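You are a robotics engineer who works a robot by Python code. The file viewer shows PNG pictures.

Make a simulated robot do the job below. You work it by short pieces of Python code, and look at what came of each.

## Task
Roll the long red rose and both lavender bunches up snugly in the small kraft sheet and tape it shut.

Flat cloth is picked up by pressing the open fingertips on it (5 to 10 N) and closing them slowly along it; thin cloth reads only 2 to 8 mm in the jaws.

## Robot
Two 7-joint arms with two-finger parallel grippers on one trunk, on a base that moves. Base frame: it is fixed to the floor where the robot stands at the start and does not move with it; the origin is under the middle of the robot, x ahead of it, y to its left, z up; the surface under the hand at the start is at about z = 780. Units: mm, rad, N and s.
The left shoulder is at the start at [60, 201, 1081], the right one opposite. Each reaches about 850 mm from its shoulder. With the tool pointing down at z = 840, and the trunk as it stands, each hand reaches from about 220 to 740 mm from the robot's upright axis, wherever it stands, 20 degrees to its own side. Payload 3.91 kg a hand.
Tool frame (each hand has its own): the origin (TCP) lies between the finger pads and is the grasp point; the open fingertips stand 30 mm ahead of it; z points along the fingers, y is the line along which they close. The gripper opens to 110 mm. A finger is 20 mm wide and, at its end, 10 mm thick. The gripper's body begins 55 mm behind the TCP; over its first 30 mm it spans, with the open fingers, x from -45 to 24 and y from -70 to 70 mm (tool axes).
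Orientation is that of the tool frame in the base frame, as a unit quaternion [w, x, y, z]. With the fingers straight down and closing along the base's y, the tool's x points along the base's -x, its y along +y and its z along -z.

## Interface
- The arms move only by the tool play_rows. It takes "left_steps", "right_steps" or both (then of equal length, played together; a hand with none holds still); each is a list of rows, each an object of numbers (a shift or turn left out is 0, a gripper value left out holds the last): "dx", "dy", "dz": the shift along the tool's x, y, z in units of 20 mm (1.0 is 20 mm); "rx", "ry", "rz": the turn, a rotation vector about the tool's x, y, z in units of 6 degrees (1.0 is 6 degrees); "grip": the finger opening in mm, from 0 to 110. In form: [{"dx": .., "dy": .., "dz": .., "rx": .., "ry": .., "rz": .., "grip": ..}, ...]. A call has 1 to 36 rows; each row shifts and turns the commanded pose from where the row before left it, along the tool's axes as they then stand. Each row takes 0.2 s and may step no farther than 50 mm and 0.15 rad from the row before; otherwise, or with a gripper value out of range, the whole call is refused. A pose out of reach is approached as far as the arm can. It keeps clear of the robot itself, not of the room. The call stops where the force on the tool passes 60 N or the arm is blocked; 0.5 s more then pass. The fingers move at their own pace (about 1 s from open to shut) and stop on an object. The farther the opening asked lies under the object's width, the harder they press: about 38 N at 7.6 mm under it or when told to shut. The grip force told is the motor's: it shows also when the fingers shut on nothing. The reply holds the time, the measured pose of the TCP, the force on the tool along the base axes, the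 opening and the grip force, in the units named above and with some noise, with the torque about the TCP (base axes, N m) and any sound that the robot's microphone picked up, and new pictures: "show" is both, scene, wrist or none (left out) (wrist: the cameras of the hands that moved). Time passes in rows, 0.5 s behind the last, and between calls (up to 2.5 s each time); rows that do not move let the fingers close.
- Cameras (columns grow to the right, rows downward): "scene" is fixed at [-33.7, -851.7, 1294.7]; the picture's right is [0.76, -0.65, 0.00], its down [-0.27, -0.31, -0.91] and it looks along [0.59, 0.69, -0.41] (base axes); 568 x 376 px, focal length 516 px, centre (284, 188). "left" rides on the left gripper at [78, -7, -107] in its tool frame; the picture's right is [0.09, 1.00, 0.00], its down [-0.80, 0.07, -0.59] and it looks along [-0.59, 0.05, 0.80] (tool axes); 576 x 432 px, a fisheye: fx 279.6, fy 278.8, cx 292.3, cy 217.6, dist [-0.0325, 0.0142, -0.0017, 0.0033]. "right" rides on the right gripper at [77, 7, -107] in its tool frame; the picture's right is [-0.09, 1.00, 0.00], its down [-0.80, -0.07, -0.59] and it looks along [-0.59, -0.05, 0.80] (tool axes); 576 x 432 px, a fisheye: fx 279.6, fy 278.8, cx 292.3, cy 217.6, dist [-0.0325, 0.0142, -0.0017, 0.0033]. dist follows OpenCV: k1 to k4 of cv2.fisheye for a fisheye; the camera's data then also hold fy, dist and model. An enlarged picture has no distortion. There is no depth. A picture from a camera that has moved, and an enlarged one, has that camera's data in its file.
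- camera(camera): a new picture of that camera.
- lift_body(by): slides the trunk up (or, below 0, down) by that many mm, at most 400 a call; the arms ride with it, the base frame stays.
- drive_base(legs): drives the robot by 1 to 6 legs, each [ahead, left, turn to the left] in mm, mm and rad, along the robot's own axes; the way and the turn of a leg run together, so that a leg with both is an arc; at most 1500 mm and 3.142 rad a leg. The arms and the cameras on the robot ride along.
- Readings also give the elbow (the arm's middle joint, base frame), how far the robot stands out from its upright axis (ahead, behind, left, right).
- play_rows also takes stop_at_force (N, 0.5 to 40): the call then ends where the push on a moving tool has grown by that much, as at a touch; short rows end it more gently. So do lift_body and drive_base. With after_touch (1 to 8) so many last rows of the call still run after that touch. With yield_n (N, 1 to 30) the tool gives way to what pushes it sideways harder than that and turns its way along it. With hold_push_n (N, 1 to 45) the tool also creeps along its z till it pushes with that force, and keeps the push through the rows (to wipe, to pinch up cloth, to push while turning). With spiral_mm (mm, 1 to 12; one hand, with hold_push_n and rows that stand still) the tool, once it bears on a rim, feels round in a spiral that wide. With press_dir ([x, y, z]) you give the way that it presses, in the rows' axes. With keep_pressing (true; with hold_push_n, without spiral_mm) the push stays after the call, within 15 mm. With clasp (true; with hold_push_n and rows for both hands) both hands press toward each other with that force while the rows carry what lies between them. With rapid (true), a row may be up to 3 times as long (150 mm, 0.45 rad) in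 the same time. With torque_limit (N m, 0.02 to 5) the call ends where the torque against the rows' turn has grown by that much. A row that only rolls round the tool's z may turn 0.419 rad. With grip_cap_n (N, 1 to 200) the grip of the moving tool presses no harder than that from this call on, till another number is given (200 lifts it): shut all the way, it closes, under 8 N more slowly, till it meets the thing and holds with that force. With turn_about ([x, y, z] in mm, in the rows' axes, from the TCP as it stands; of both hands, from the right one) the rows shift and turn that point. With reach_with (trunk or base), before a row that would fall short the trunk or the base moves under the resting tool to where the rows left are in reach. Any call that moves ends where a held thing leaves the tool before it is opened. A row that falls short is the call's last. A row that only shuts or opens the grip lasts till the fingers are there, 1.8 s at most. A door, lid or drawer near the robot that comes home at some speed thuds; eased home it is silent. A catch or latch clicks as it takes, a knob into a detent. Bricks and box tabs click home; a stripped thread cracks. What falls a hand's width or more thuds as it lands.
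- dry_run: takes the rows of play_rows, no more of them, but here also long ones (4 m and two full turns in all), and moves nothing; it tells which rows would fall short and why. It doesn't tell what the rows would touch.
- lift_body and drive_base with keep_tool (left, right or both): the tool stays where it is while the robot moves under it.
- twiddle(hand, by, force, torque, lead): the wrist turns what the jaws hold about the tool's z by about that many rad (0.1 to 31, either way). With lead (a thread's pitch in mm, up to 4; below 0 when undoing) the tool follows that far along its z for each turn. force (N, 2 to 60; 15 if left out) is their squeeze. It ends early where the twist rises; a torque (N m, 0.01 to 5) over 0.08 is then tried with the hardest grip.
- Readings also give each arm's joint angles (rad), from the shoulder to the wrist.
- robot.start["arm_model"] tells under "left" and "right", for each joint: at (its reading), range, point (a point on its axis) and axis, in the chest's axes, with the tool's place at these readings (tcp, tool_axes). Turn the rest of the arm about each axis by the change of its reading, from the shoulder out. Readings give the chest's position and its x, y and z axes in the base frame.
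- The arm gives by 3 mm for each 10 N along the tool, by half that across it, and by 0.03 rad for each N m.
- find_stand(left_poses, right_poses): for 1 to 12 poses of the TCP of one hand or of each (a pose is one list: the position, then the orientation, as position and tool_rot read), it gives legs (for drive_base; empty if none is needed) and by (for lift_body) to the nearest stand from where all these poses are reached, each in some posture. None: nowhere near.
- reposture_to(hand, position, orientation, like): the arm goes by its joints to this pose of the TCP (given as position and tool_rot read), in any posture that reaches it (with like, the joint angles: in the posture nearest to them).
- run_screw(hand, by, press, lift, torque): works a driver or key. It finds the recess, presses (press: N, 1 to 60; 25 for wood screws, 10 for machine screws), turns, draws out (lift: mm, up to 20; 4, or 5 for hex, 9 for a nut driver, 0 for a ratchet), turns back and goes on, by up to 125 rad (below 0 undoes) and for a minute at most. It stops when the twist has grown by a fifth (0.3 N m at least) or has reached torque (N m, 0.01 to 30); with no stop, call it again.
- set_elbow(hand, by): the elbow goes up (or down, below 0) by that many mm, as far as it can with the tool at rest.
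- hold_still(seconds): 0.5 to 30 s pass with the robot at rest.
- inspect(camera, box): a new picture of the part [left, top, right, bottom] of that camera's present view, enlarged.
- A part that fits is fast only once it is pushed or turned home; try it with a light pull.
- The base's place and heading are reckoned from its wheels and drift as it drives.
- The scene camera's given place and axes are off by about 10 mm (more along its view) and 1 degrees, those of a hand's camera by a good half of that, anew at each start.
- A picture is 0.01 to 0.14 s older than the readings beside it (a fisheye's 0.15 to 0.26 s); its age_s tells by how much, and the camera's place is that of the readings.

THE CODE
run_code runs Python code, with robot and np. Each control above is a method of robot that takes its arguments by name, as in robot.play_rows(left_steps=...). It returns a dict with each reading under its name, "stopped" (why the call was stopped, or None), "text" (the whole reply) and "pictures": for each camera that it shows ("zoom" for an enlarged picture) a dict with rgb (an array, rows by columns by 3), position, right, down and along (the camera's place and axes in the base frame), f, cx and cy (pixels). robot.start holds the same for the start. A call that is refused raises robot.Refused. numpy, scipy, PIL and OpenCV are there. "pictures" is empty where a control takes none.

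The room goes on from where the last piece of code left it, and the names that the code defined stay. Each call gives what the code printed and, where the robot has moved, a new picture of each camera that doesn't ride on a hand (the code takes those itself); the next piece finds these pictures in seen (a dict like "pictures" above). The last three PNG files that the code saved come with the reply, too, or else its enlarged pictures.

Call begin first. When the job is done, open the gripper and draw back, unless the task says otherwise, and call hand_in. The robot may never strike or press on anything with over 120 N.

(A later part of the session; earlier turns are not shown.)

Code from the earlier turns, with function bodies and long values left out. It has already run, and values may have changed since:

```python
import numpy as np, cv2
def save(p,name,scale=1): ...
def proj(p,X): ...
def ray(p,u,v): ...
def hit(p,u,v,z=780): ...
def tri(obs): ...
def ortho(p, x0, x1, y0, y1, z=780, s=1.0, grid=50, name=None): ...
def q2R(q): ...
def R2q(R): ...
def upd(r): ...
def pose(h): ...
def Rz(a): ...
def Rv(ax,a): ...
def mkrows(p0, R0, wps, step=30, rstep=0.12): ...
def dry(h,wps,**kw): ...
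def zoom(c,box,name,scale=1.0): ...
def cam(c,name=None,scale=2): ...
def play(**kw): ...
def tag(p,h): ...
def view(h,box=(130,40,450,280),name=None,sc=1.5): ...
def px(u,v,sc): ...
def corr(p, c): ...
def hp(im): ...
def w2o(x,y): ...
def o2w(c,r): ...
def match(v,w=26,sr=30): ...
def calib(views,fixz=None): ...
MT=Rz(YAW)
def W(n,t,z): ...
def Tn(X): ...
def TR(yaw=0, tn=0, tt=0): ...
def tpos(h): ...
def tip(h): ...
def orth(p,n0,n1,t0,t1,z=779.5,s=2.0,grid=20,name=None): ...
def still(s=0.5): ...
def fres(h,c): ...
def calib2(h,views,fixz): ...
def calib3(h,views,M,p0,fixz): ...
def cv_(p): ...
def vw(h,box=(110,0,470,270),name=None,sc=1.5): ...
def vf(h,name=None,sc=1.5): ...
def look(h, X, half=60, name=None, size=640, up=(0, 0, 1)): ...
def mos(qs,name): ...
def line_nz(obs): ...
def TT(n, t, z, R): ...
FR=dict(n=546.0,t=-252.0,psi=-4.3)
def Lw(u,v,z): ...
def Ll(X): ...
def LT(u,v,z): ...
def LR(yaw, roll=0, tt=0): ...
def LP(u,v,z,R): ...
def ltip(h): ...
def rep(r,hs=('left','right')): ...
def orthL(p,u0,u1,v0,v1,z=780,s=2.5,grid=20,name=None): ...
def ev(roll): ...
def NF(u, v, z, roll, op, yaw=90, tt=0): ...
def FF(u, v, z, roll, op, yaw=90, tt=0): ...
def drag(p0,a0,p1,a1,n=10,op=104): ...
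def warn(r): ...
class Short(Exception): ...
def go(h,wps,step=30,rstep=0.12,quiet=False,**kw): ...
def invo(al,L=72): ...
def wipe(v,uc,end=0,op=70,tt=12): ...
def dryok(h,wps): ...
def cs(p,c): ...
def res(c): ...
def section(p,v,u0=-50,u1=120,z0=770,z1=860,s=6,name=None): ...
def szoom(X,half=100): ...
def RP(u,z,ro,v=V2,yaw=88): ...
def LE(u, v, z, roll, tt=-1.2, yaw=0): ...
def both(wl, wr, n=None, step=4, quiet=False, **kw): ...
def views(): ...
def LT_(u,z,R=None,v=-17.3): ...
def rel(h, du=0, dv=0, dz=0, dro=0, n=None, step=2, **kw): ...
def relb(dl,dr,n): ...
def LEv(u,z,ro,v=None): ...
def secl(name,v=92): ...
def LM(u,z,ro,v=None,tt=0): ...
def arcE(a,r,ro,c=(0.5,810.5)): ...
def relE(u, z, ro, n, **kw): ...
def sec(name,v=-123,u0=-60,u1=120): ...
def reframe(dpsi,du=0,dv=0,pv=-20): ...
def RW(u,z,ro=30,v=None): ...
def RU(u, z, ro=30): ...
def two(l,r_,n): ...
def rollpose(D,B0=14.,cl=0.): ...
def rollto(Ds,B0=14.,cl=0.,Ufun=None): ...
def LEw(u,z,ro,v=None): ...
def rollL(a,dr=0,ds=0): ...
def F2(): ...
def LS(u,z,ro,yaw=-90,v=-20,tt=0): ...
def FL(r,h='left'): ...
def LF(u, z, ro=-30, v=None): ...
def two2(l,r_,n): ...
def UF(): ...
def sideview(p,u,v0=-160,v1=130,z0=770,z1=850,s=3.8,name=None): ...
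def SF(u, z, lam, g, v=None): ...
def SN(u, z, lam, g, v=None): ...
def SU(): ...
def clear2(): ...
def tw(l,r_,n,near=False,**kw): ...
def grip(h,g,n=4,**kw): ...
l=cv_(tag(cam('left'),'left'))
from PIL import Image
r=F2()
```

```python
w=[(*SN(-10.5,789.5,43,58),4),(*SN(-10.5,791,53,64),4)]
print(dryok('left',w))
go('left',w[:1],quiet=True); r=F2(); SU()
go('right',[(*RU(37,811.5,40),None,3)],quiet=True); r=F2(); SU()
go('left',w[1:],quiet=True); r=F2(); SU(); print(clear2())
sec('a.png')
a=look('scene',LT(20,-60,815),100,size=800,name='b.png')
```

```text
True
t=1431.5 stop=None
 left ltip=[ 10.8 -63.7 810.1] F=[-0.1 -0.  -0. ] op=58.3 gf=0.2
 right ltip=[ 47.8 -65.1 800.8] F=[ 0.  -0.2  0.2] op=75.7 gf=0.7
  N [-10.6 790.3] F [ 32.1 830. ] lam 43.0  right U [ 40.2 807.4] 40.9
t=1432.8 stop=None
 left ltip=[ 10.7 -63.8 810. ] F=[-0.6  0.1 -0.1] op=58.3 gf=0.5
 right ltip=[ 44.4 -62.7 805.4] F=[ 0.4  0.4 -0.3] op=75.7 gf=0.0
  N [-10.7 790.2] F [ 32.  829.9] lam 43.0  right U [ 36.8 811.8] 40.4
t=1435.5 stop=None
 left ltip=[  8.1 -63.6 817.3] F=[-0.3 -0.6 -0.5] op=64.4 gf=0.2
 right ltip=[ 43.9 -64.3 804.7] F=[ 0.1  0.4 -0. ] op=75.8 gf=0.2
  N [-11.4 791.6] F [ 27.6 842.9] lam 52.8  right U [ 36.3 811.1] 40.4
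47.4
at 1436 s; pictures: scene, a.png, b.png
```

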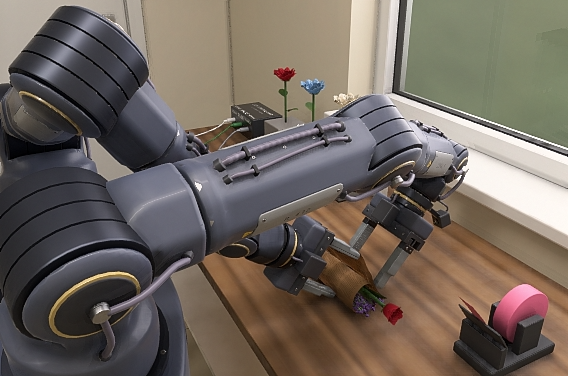

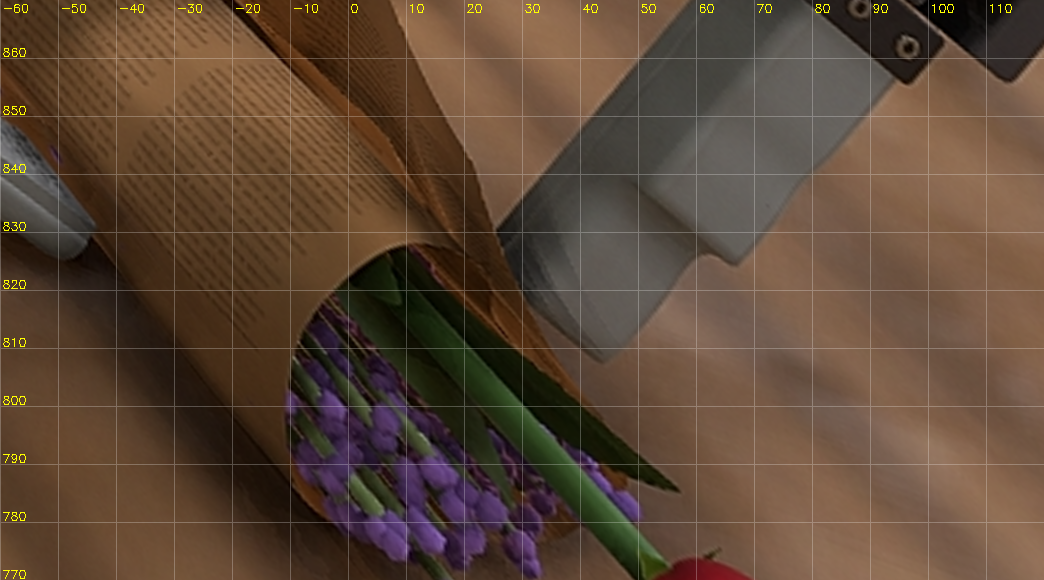

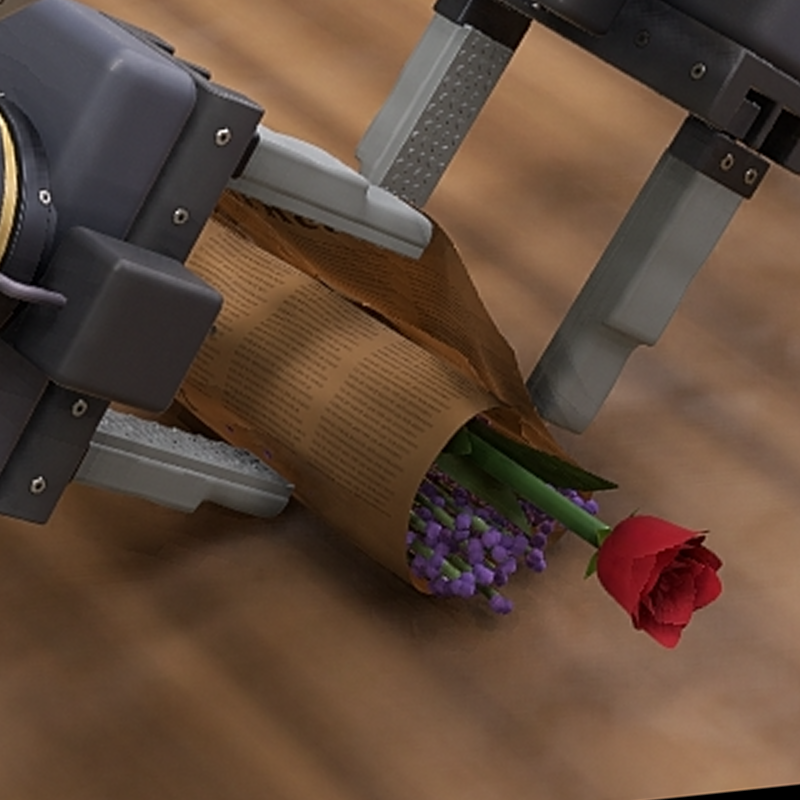

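```python
go('left',[(*SN(-10.5,791,55,82),5)],quiet=True); r=F2(); SU(); print(clear2())
go('right',[(*RU(32.5,816.5,39),None,3)],quiet=True); r=F2(); SU()
go('right',[(*RU(28.5,821.5,38),None,3)],quiet=True); r=F2(); SU(); print(clear2())
sec('a.png')
a=look('scene',LT(20,-60,815),100,size=800,name='b.png')
b=look('left',LT(15,10,815),100,size=900,name='c.png',up=(0,1,0))
```

```text
t=1437.7 stop=None
 left ltip=[ 13.3 -64.7 825. ] F=[-0.4 -0.1  0.1] op=82.2 gf=0.3
 right ltip=[ 43.8 -64.5 804.8] F=[0.2 0.1 0.3] op=75.9 gf=0.3
  N [-10.1 791.2] F [ 36.6 858.8] lam 55.3  right U [ 36.2 811.2] 40.4
31.0
t=1439.1 stop=None
 left ltip=[ 13.3 -64.7 825. ] F=[ 0.1 -0.2 -0.2] op=82.2 gf=0.1
 right ltip=[ 41.4 -62.4 810.8] F=[0.1 0.3 0. ] op=75.9 gf=0.1
  N [-10.1 791.2] F [ 36.6 858.8] lam 55.3  right U [ 33.6 817.1] 39.1
t=1440.5 stop=None
 left ltip=[ 13.3 -64.7 825. ] F=[-0.2  0.  -0.3] op=82.2 gf=0.3
 right ltip=[ 36.6 -65.4 813.9] F=[-0.3  0.2  0.1] op=75.9 gf=0.0
  N [-10.1 791.2] F [ 36.6 858.8] lam 55.3  right U [ 28.7 820. ] 37.6
30.2
at 1440 s; pictures: scene, a.png, b.png, c.png
```

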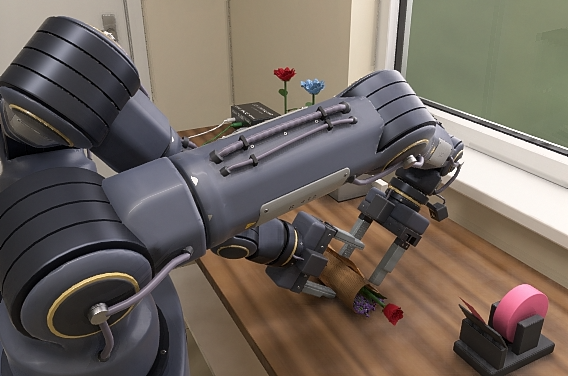

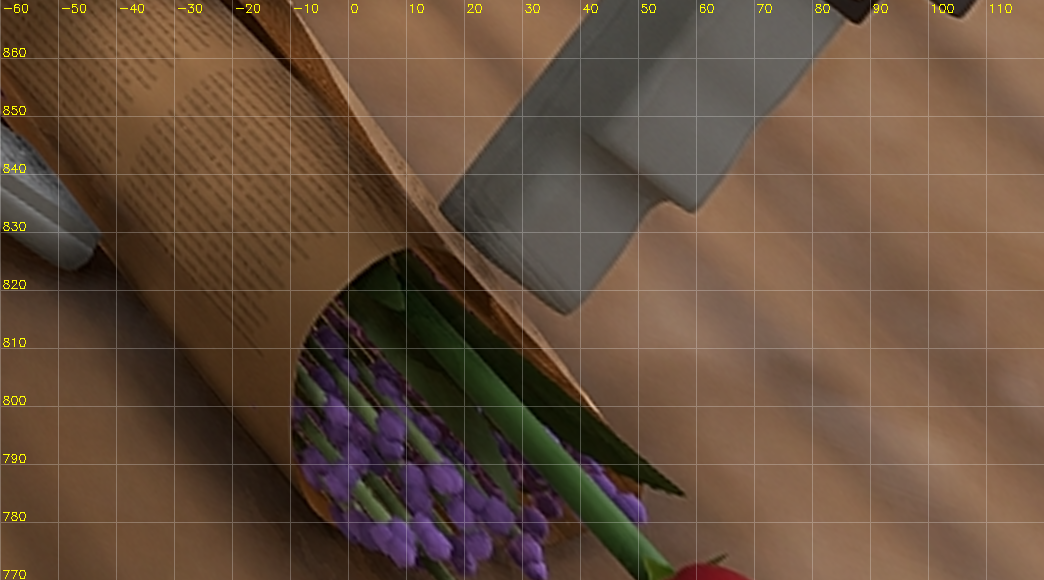

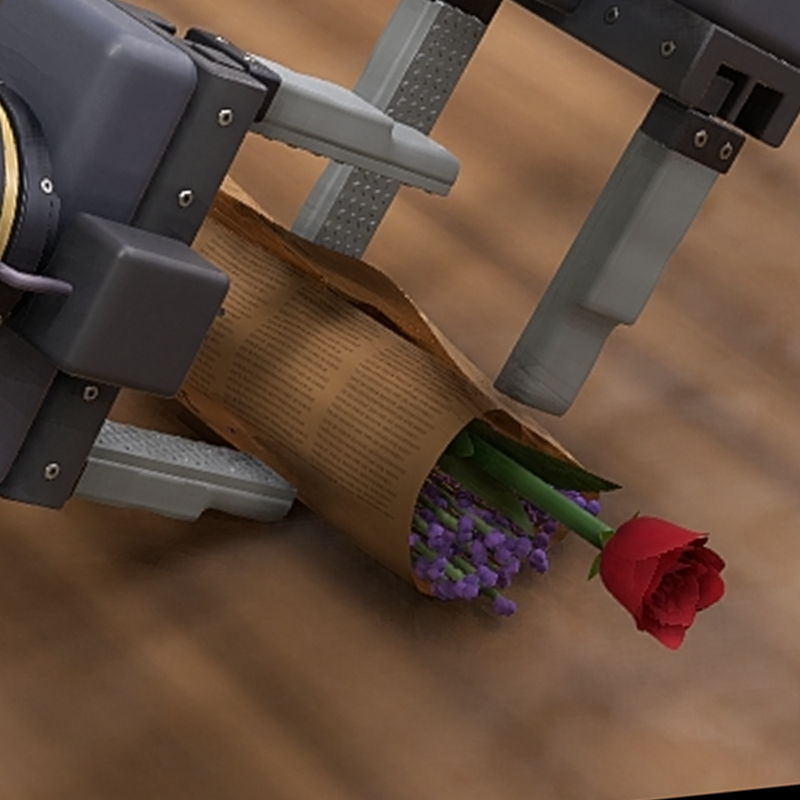

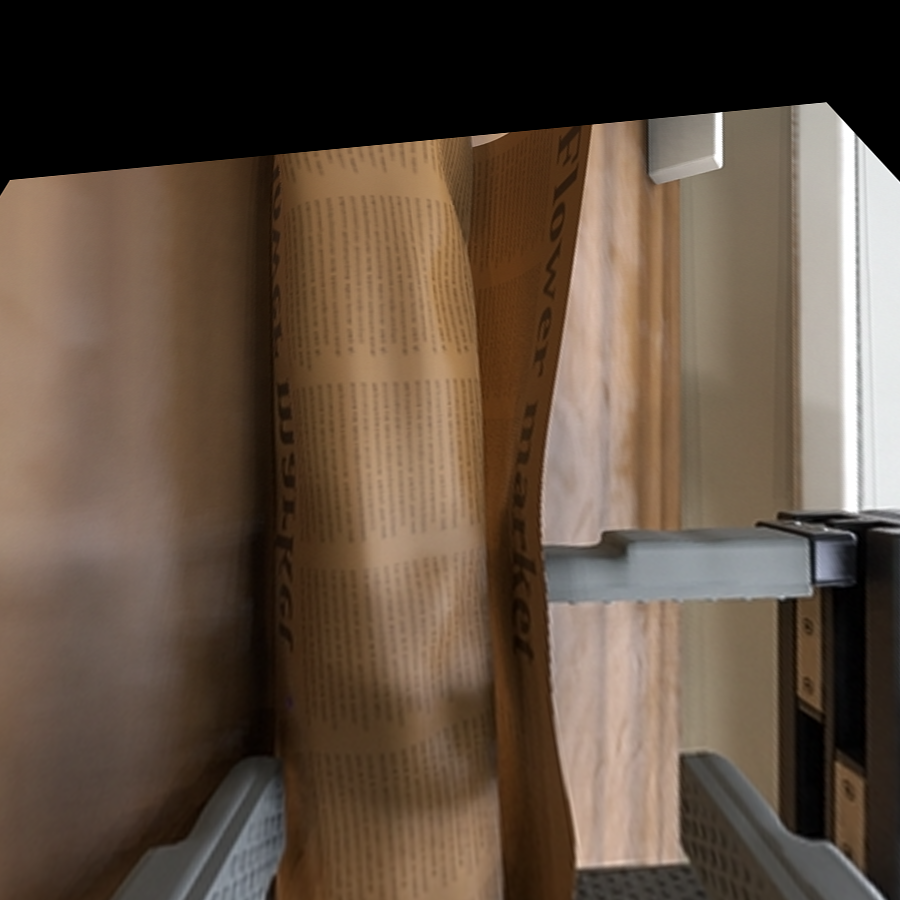

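```python
VR=-45
w=[(*RU(29.5,822.5,38),110,8)]
print(dryok('right',w))
go('right',w,quiet=True); r=F2(); SU(); print(clear2())
sec('a.png')
a=look('scene',LT(20,-40,815),120,size=800,name='b.png')
b=look('left',LT(15,10,815),100,size=900,name='c.png',up=(0,1,0))
```

```text
True
t=1443.0 stop=None
 left ltip=[ 13.3 -64.7 825. ] F=[-0.4  0.1  0.3] op=82.1 gf=0.1
 right ltip=[ 35.8 -44.8 818.3] F=[-0.3  0.1 -0.3] op=109.8 gf=0.0
  N [-10.1 791.3] F [ 36.6 858.8] lam 55.3  right U [ 28.  824.5] 38.2
33.6
at 1443 s; pictures: scene, a.png, b.png, c.png
```

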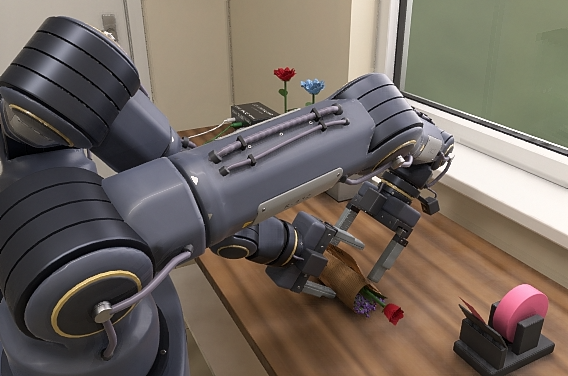

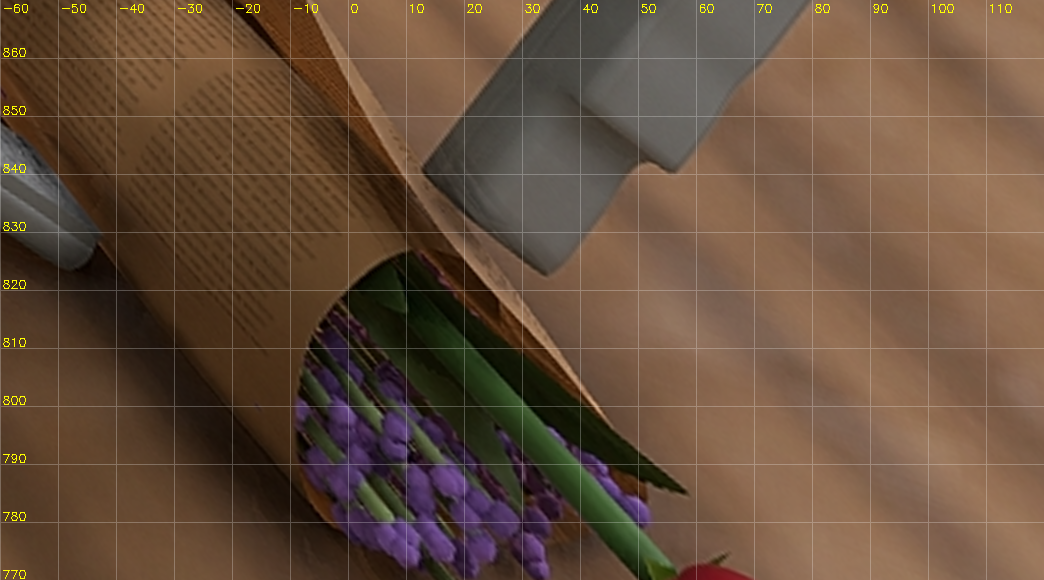

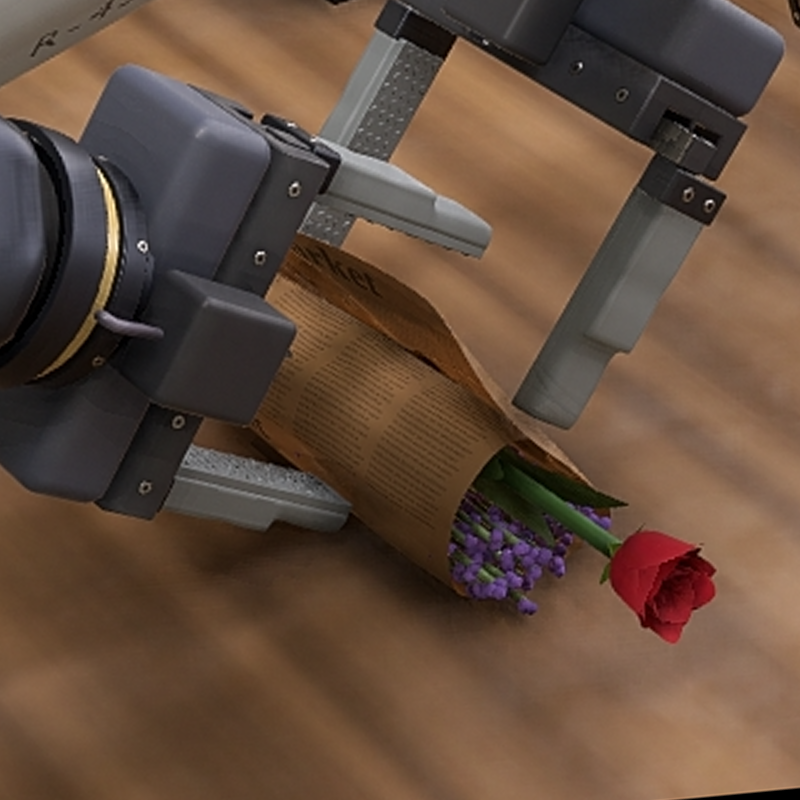

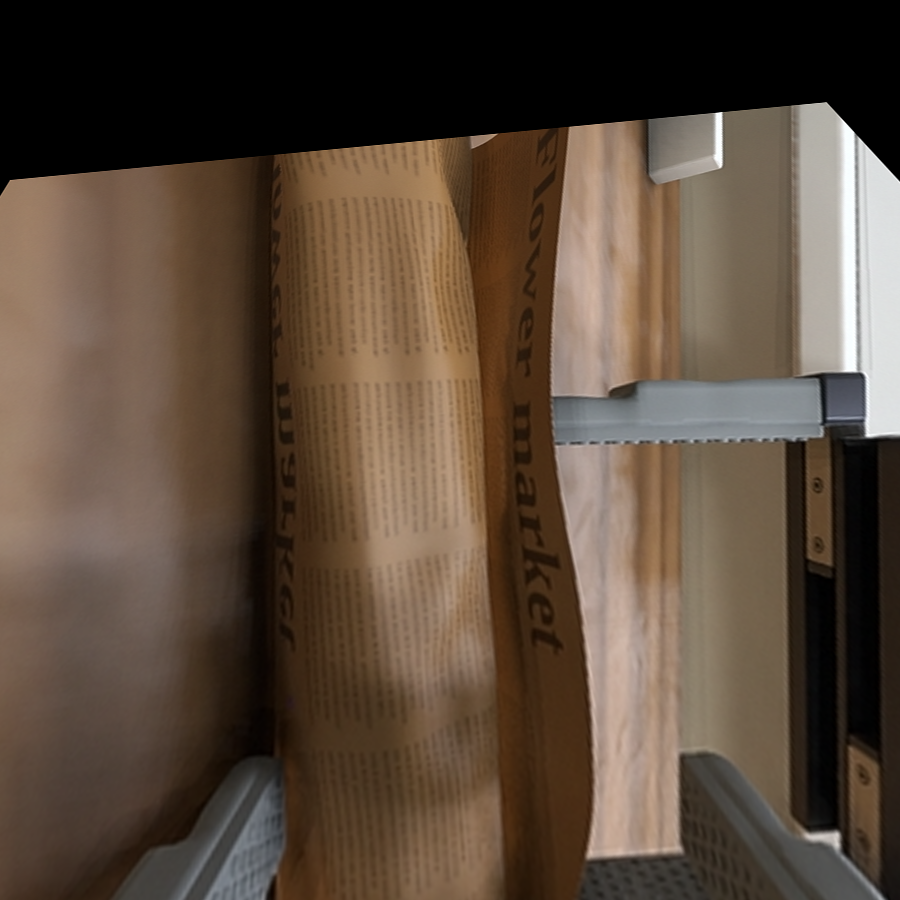

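```python
go('right',[(*RU(26,822.5,38),110,3)],quiet=True); r=F2(); SU()
p,R=pose('left')
go('left',[(p-R[:,2]*8+np.array([0,0,0.]),R,None,4)],quiet=True)
go('left',[(p-R[:,2]*60,R,None,5)],quiet=True); r=F2(); SU(); print(clear2())
sec('a.png')
a=look('scene',LT(20,-40,815),120,size=800,name='b.png')
```

```text
t=1444.4 stop=None
 left ltip=[ 13.3 -64.7 825.1] F=[-0.1 -0.1 -0.1] op=82.1 gf=0.0
 right ltip=[ 32.9 -43.5 815.6] F=[-0.1 -0.2 -0.1] op=109.8 gf=0.1
  N [-10.1 791.4] F [ 36.6 858.9] lam 55.3  right U [ 25.  821.8] 38.2
t=1447.9 stop=None
 left ltip=[-36.3 -66.5 860.3] F=[ 0.  -0.2 -0.2] op=82.1 gf=0.1
 right ltip=[ 32.9 -43.4 815.6] F=[-0.3  0.1 -0.1] op=109.8 gf=0.0
  N [-59.6 826.6] F [-12.9 894.1] lam 55.3  right U [ 25.  821.8] 38.2
60.3
at 1448 s; pictures: scene, a.png, b.png
```

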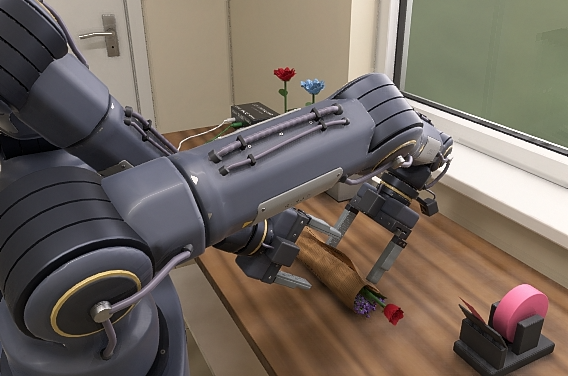

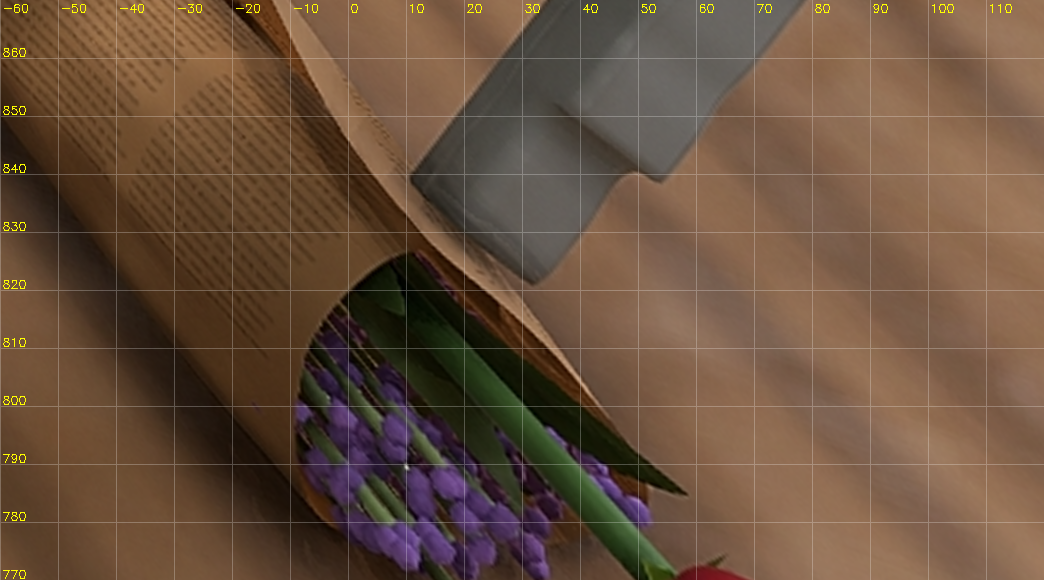

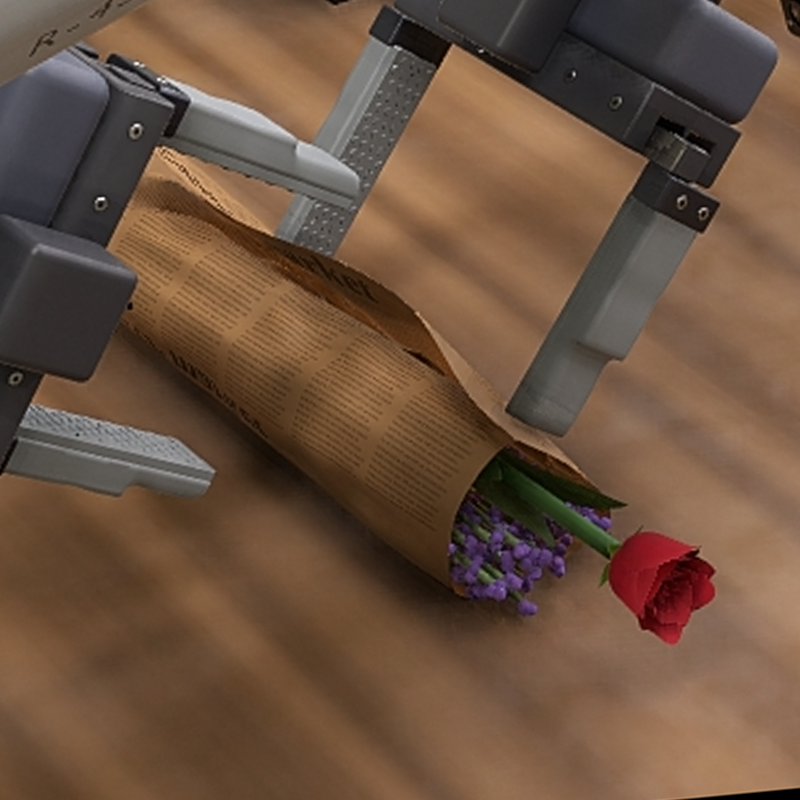

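```python
R1=LR(-90,-35,-5); R2=LR(-90,-8,-25)
w=[(LP(-40,60,885,R1),R1,70,None),(LP(-8,132,850,R2),R2,70,None)]
w=[(a,b,c) for a,b,c,d in w]
print(dryok('left',w))
go('left',w[:1],quiet=True,grip_cap_n=200)
b=look('left',LT(15,20,815),130,size=900,name='c.png',up=(0,1,0))
go('left',w[1:],quiet=True); r=F2(); print(clear2())
secl('a.png',96)
a=look('scene',LT(15,-10,815),150,size=900,name='b.png')
```

```text
True
t=1451.8 stop=None
 left ltip=[ -8.5 133.  848.1] F=[-0.1 -0.   0.2] op=70.5 gf=0.0
 right ltip=[ 33.2 -42.4 814.8] F=[-0.1  0.1 -0. ] op=109.8 gf=0.1
97.0
at 1452 s; pictures: scene, c.png, a.png, b.png
```

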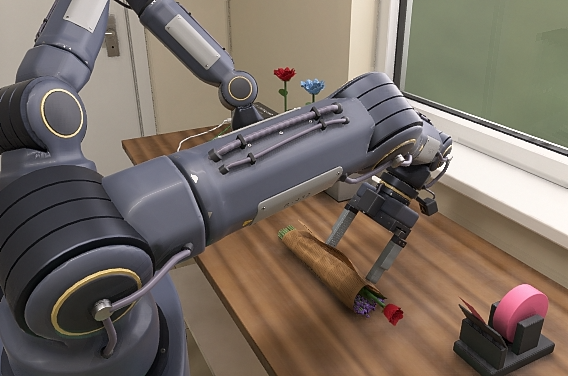

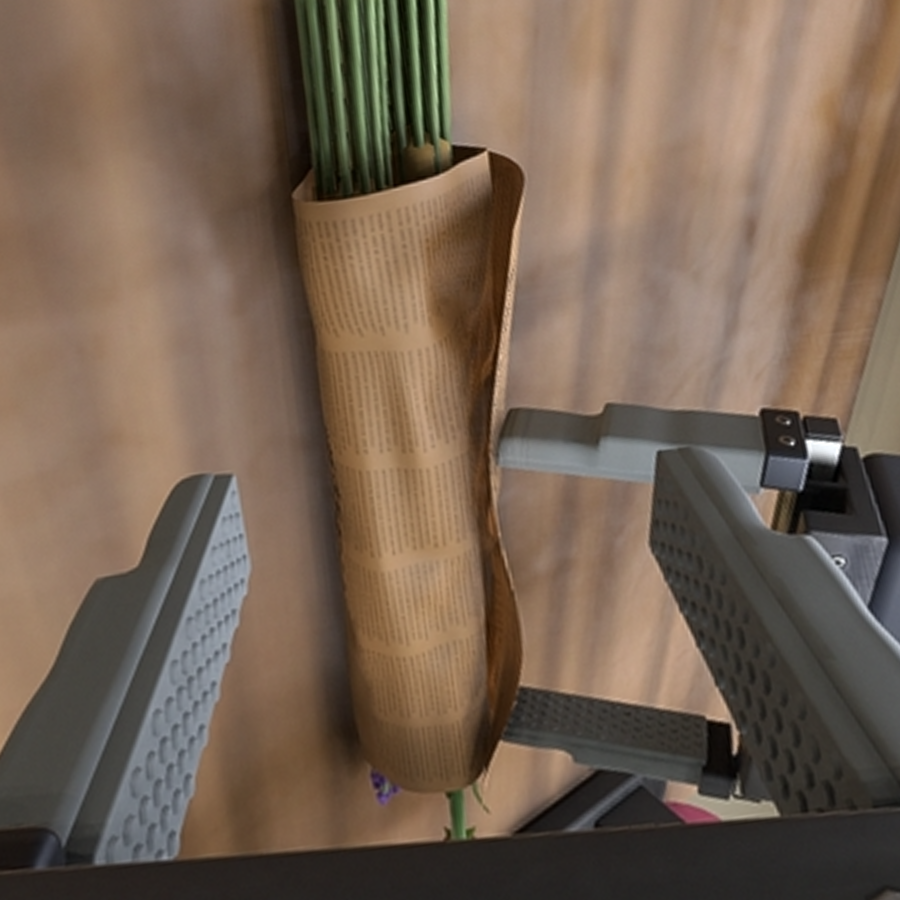

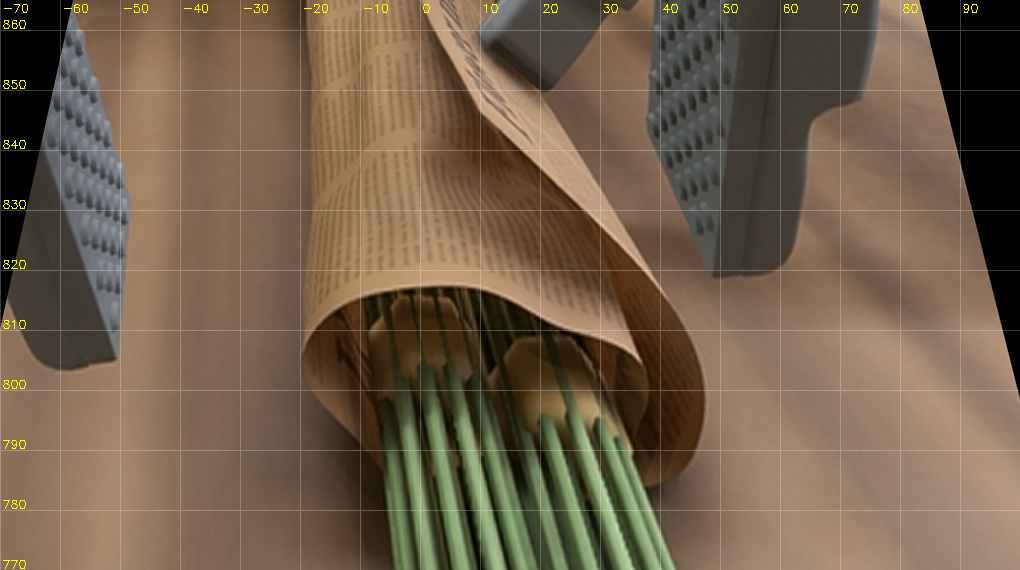

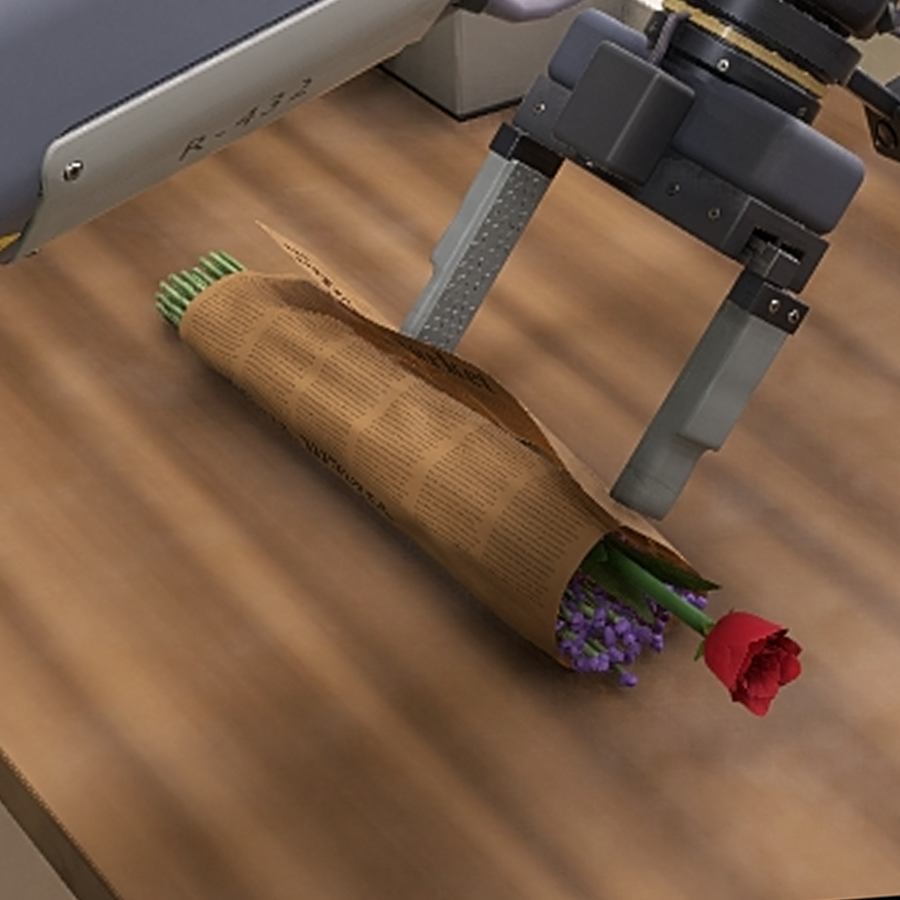

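```python
VL=-8
R1=LR(-70,-25,-12); R2=LR(-30,-32,-5)
w=[(LP(-35,100,890,R1),R1,95),(LP(-25,40,895,R2),R2,95),(*LE(15,VL,875,-32,tt=-3),95)]
print(dryok('left',w))
go('left',w,quiet=True); r=F2(); print(clear2())
go('left',[(*LE(25,VL,853,-32,tt=-3),95)],quiet=True); r=F2(); print(clear2())
a=look('scene',LT(15,-20,825),120,size=900,name='b.png')
b=look('left',LT(15,-8,825),110,size=900,name='c.png')
```

```text
True
t=1456.0 stop=None
 left ltip=[ 24.2  -8.4 881.9] F=[-0.2 -0.3 -0.1] op=95.5 gf=0.0
 right ltip=[ 34.1 -43.5 815.6] F=[0.1 0.2 0.1] op=109.8 gf=0.0
24.7
t=1457.1 stop=None
 left ltip=[ 34.6  -8.8 858.8] F=[-0.2  0.1 -0.2] op=95.5 gf=0.0
 right ltip=[ 34.1 -43.5 815.5] F=[-0.2 -0.3  0.1] op=109.8 gf=0.1
23.5
at 1457 s; pictures: scene, b.png, c.png
```

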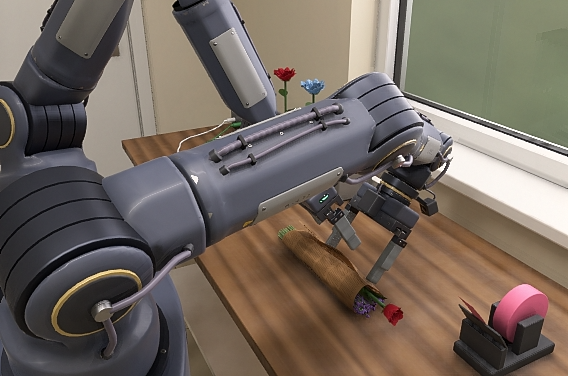

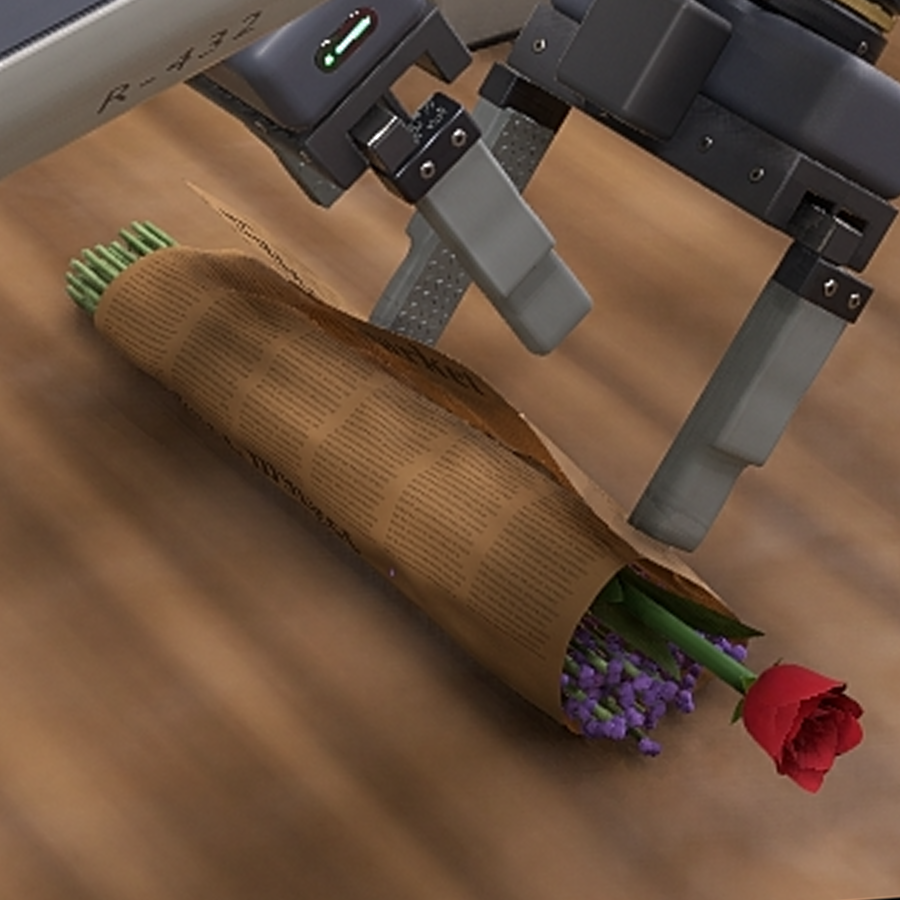

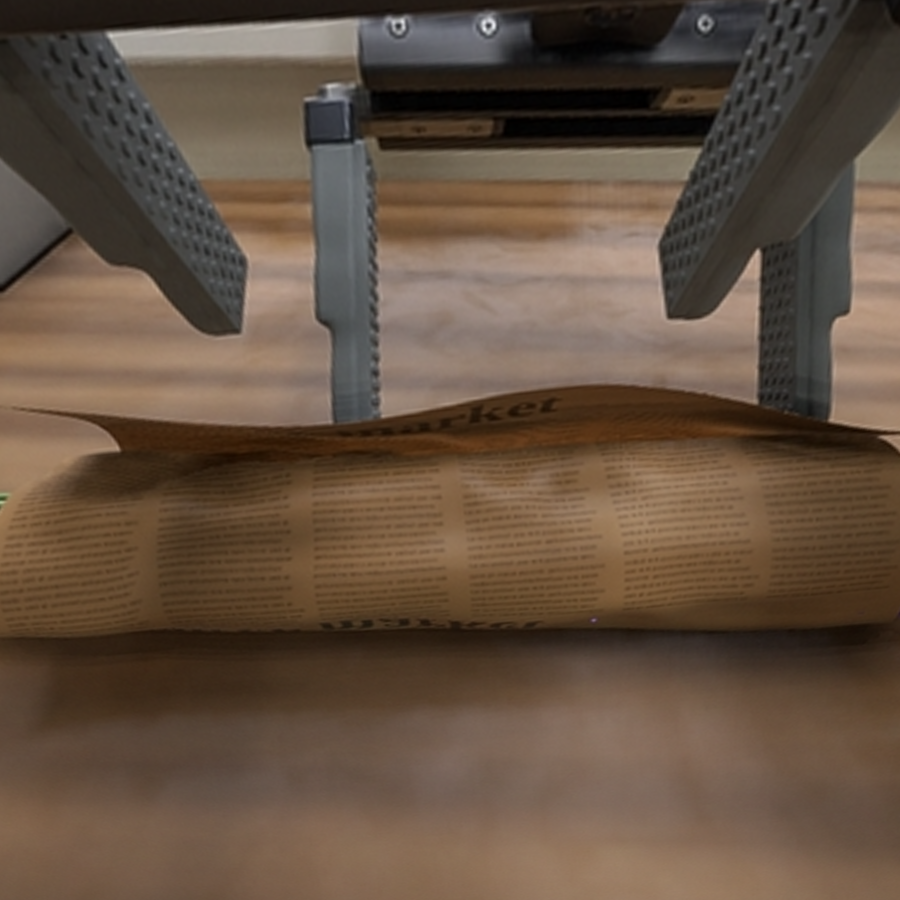

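```python
def rayq(q,px):
    d=q['along']+(px[0]-q['cx'])/q['f']*q['right']+(px[1]-q['cy'])/q['f']*q['down']; return q['position'],d/np.linalg.norm(d)
def tri2(q1,p1,q2,p2):
    o1,d1=rayq(q1,p1); o2,d2=rayq(q2,p2)
    A=np.array([d1,-d2]).T; t=np.linalg.lstsq(A,o2-o1,rcond=None)[0]
    x1=o1+t[0]*d1; x2=o2+t[1]*d2; return (x1+x2)/2,np.linalg.norm(x1-x2)
def curve(q1,pl1,q2,pl2):
    pl2=np.array(pl2,float); s=np.linspace(0,len(pl2)-1,400); D=np.stack([np.interp(s,np.arange(len(pl2)),pl2[:,k]) for k in(0,1)],1)
    for p in pl1:
        o=[tri2(q1,p,q2,d) for d in D]; i=int(np.argmin([e for _,e in o])); print(p,Ll(o[i][0]).round(1),round(o[i][1],1))
curve(b,[(10,407),(100,413),(200,425),(290,428),(380,418),(450,402),(520,391),(600,386),(680,392),(760,408),(830,424),(899,433)],a,[(188,182),(230,225),(270,265),(320,305),(370,322),(430,345),(480,378),(520,413),(550,462),(575,497),(610,535),(640,557)])
X,e=tri2(b,(10,407),a,(188,182)); print(Ll(X),e)
X,e=tri2(b,(594,620),a,(392,573)); print(Ll(X),e)
X,e=tri2(b,(686,319),a,(541,354)); print('finger',Ll(X),e)
```

```text
(10, 407) [ 25.9 101.5 830.8] 0.1
(100, 413) [ 24.6  79.  829.8] 0.0
(200, 425) [101.4  93.7 763.1] 0.0
(290, 428) [ 95.3  55.1 766.2] 0.1
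(380, 418) [ 68.5  15.1 792.3] 0.1
(450, 402) [ 50.   -8.7 812.9] 0.1
(520, 391) [ 36.8 -27.3 826.5] 0.1
(600, 386) [ 25.9 -45.3 835.9] 0.1
(680, 392) [ 19.1 -62.4 838.8] 0.0
(760, 408) [ 17.4 -81.9 835.1] 0.0
(830, 424) [ 16.7 -99.1 832.6] 3.1
(899, 433) [   8.4 -107.9  839. ] 6.7
[-12.22017096  68.16161458 867.8432635 ] 13.443061222646124
[-19.17630356 -39.68852513 807.66005302] 4.97612766327517
finger [ 16.34005617 -55.30324721 865.794056  ] 10.646959376674545
at 1457 s; pictures: none, as the robot has not moved
```

```python
def LW(u,z,ro=-32,tt=-3,g=None,n=3): return (*LE(u,VL,z,ro,tt=tt),g,n)
def EL():
    pl,Rl=pose('left'); B=(MT@Rz(FR['psi'])).T
    rl=np.degrees(np.arctan2(-(B@Rl[:,2])[0],-(B@Rl[:,2])[2])); e=ltip('left')[[0,2]]-10*ev(rl)
    print('  left low edge',e.round(1),'lean',round(rl,1),'v',ltip('left')[1].round(1))
go('left',[LW(25,840,n=4)],quiet=True); r=F2(); EL(); print(clear2())
b1=look('left',LT(15,-8,825),120,size=700)
go('left',[LW(19,833,n=4)],quiet=True); r=F2(); EL(); print(clear2())
b2=look('left',LT(15,-8,825),120,size=700)
Image.fromarray(np.vstack([b1['rgb'][150:550],b2['rgb'][150:550]])).save('c.png')
a=look('scene',LT(15,-20,825),120,size=900,name='b.png')
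sec('a.png')
```

```text
t=1458.7 stop=None
 left ltip=[ 32.9  -7.4 844.4] F=[-0.5  0.2  0. ] op=95.5 gf=0.1
 right ltip=[ 34.1 -43.5 815.5] F=[ 0.1 -0.   0.2] op=109.8 gf=0.1
  left low edge [ 24.4 839.1] lean -31.9 v -7.4
17.6
t=1460.3 stop=None
 left ltip=[ 27.5  -7.7 838.7] F=[ 0.2 -0.2  0.1] op=95.5 gf=0.1
 right ltip=[ 34.1 -43.5 815.5] F=[0.2 0.  0. ] op=109.8 gf=0.0
  left low edge [ 19.  833.4] lean -31.9 v -7.7
18.1
at 1460 s; pictures: scene, c.png, b.png, a.png
```

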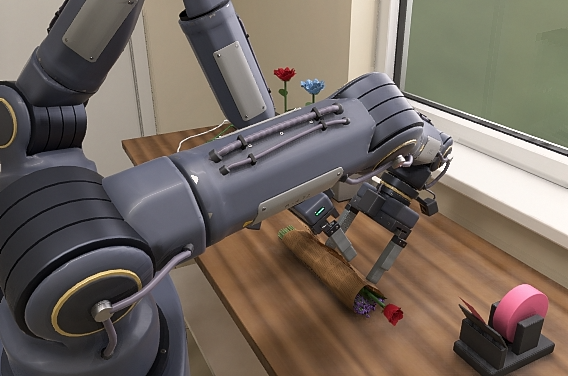

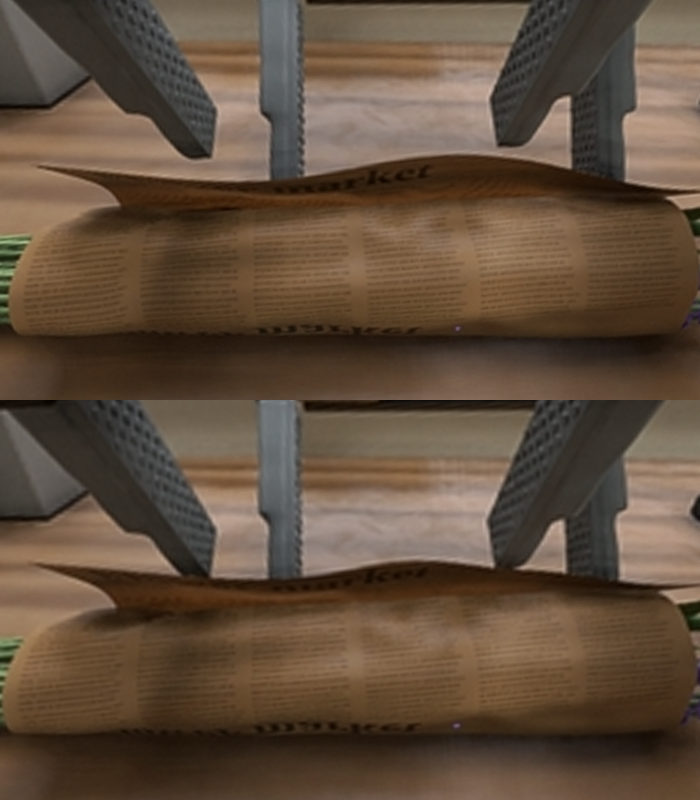

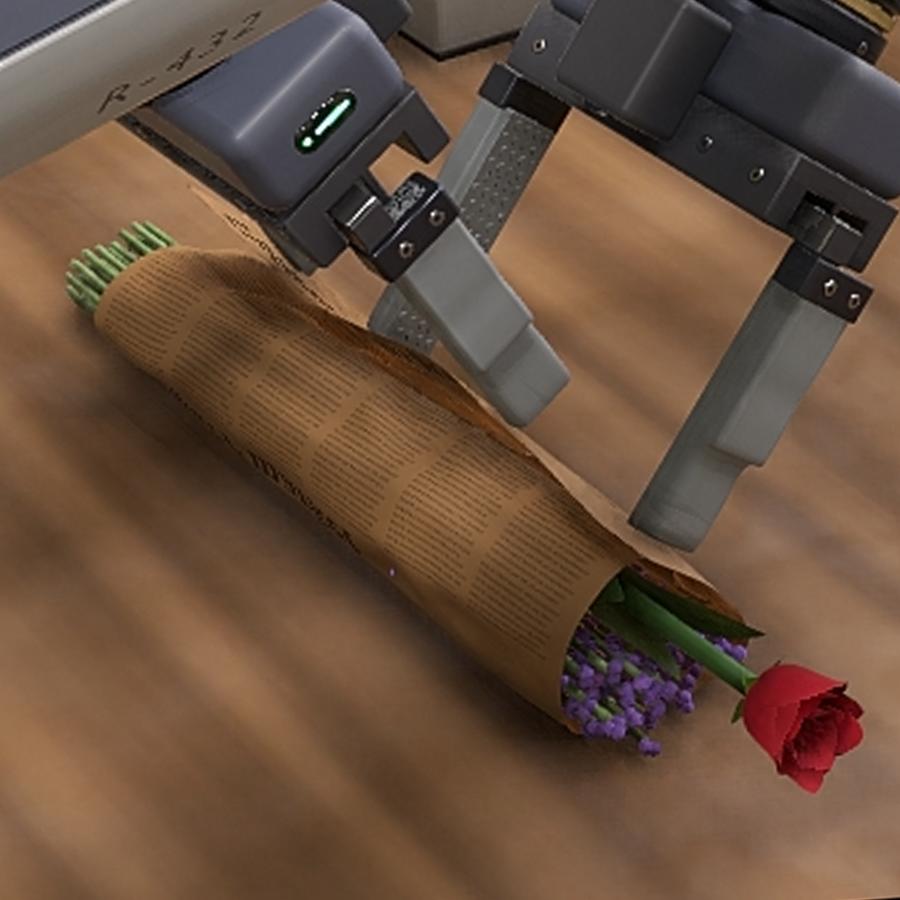

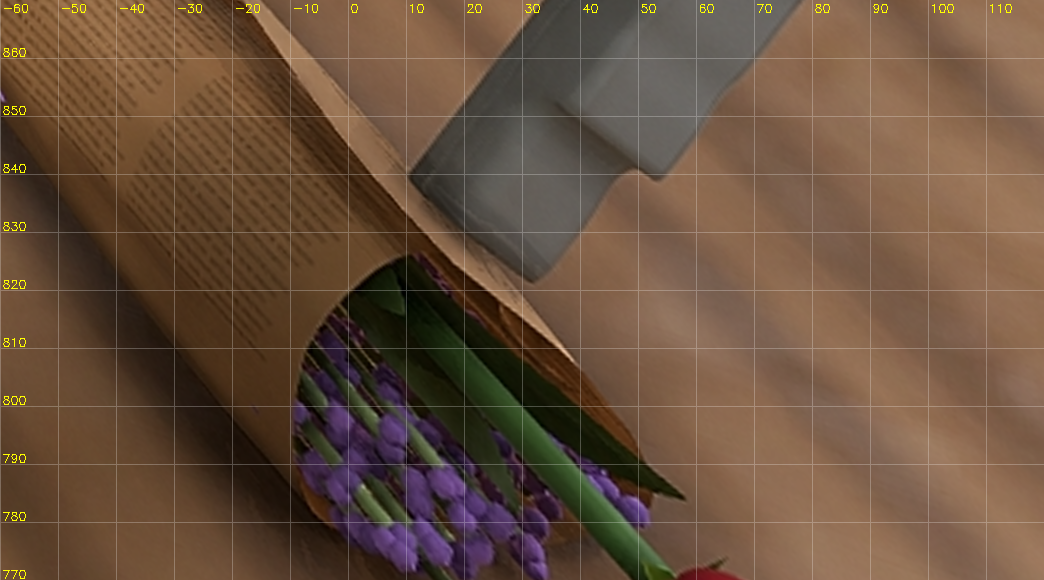

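```python
go('left',[LW(17,828.5,tt=-4,n=4)],quiet=True); r=F2(); EL(); print(clear2())
b2=look('left',LT(15,-8,825),120,size=1100)
save(dict(b2,rgb=b2['rgb'][250:850]),'c.png') if False else Image.fromarray(b2['rgb'][250:850]).save('c.png')
a=look('scene',LT(15,-20,825),120,size=900,name='b.png')
sec('a.png')
```

```text
t=1462.0 stop=None
 left ltip=[ 25.5  -8.  833. ] F=[ 0.1 -0.3  0.1] op=95.5 gf=0.2
 right ltip=[ 34.1 -43.5 815.5] F=[ 0.3 -0.  -0.5] op=109.8 gf=0.1
  left low edge [ 17.1 827.7] lean -32.3 v -8.0
15.8
at 1462 s; pictures: scene, c.png, b.png, a.png
```

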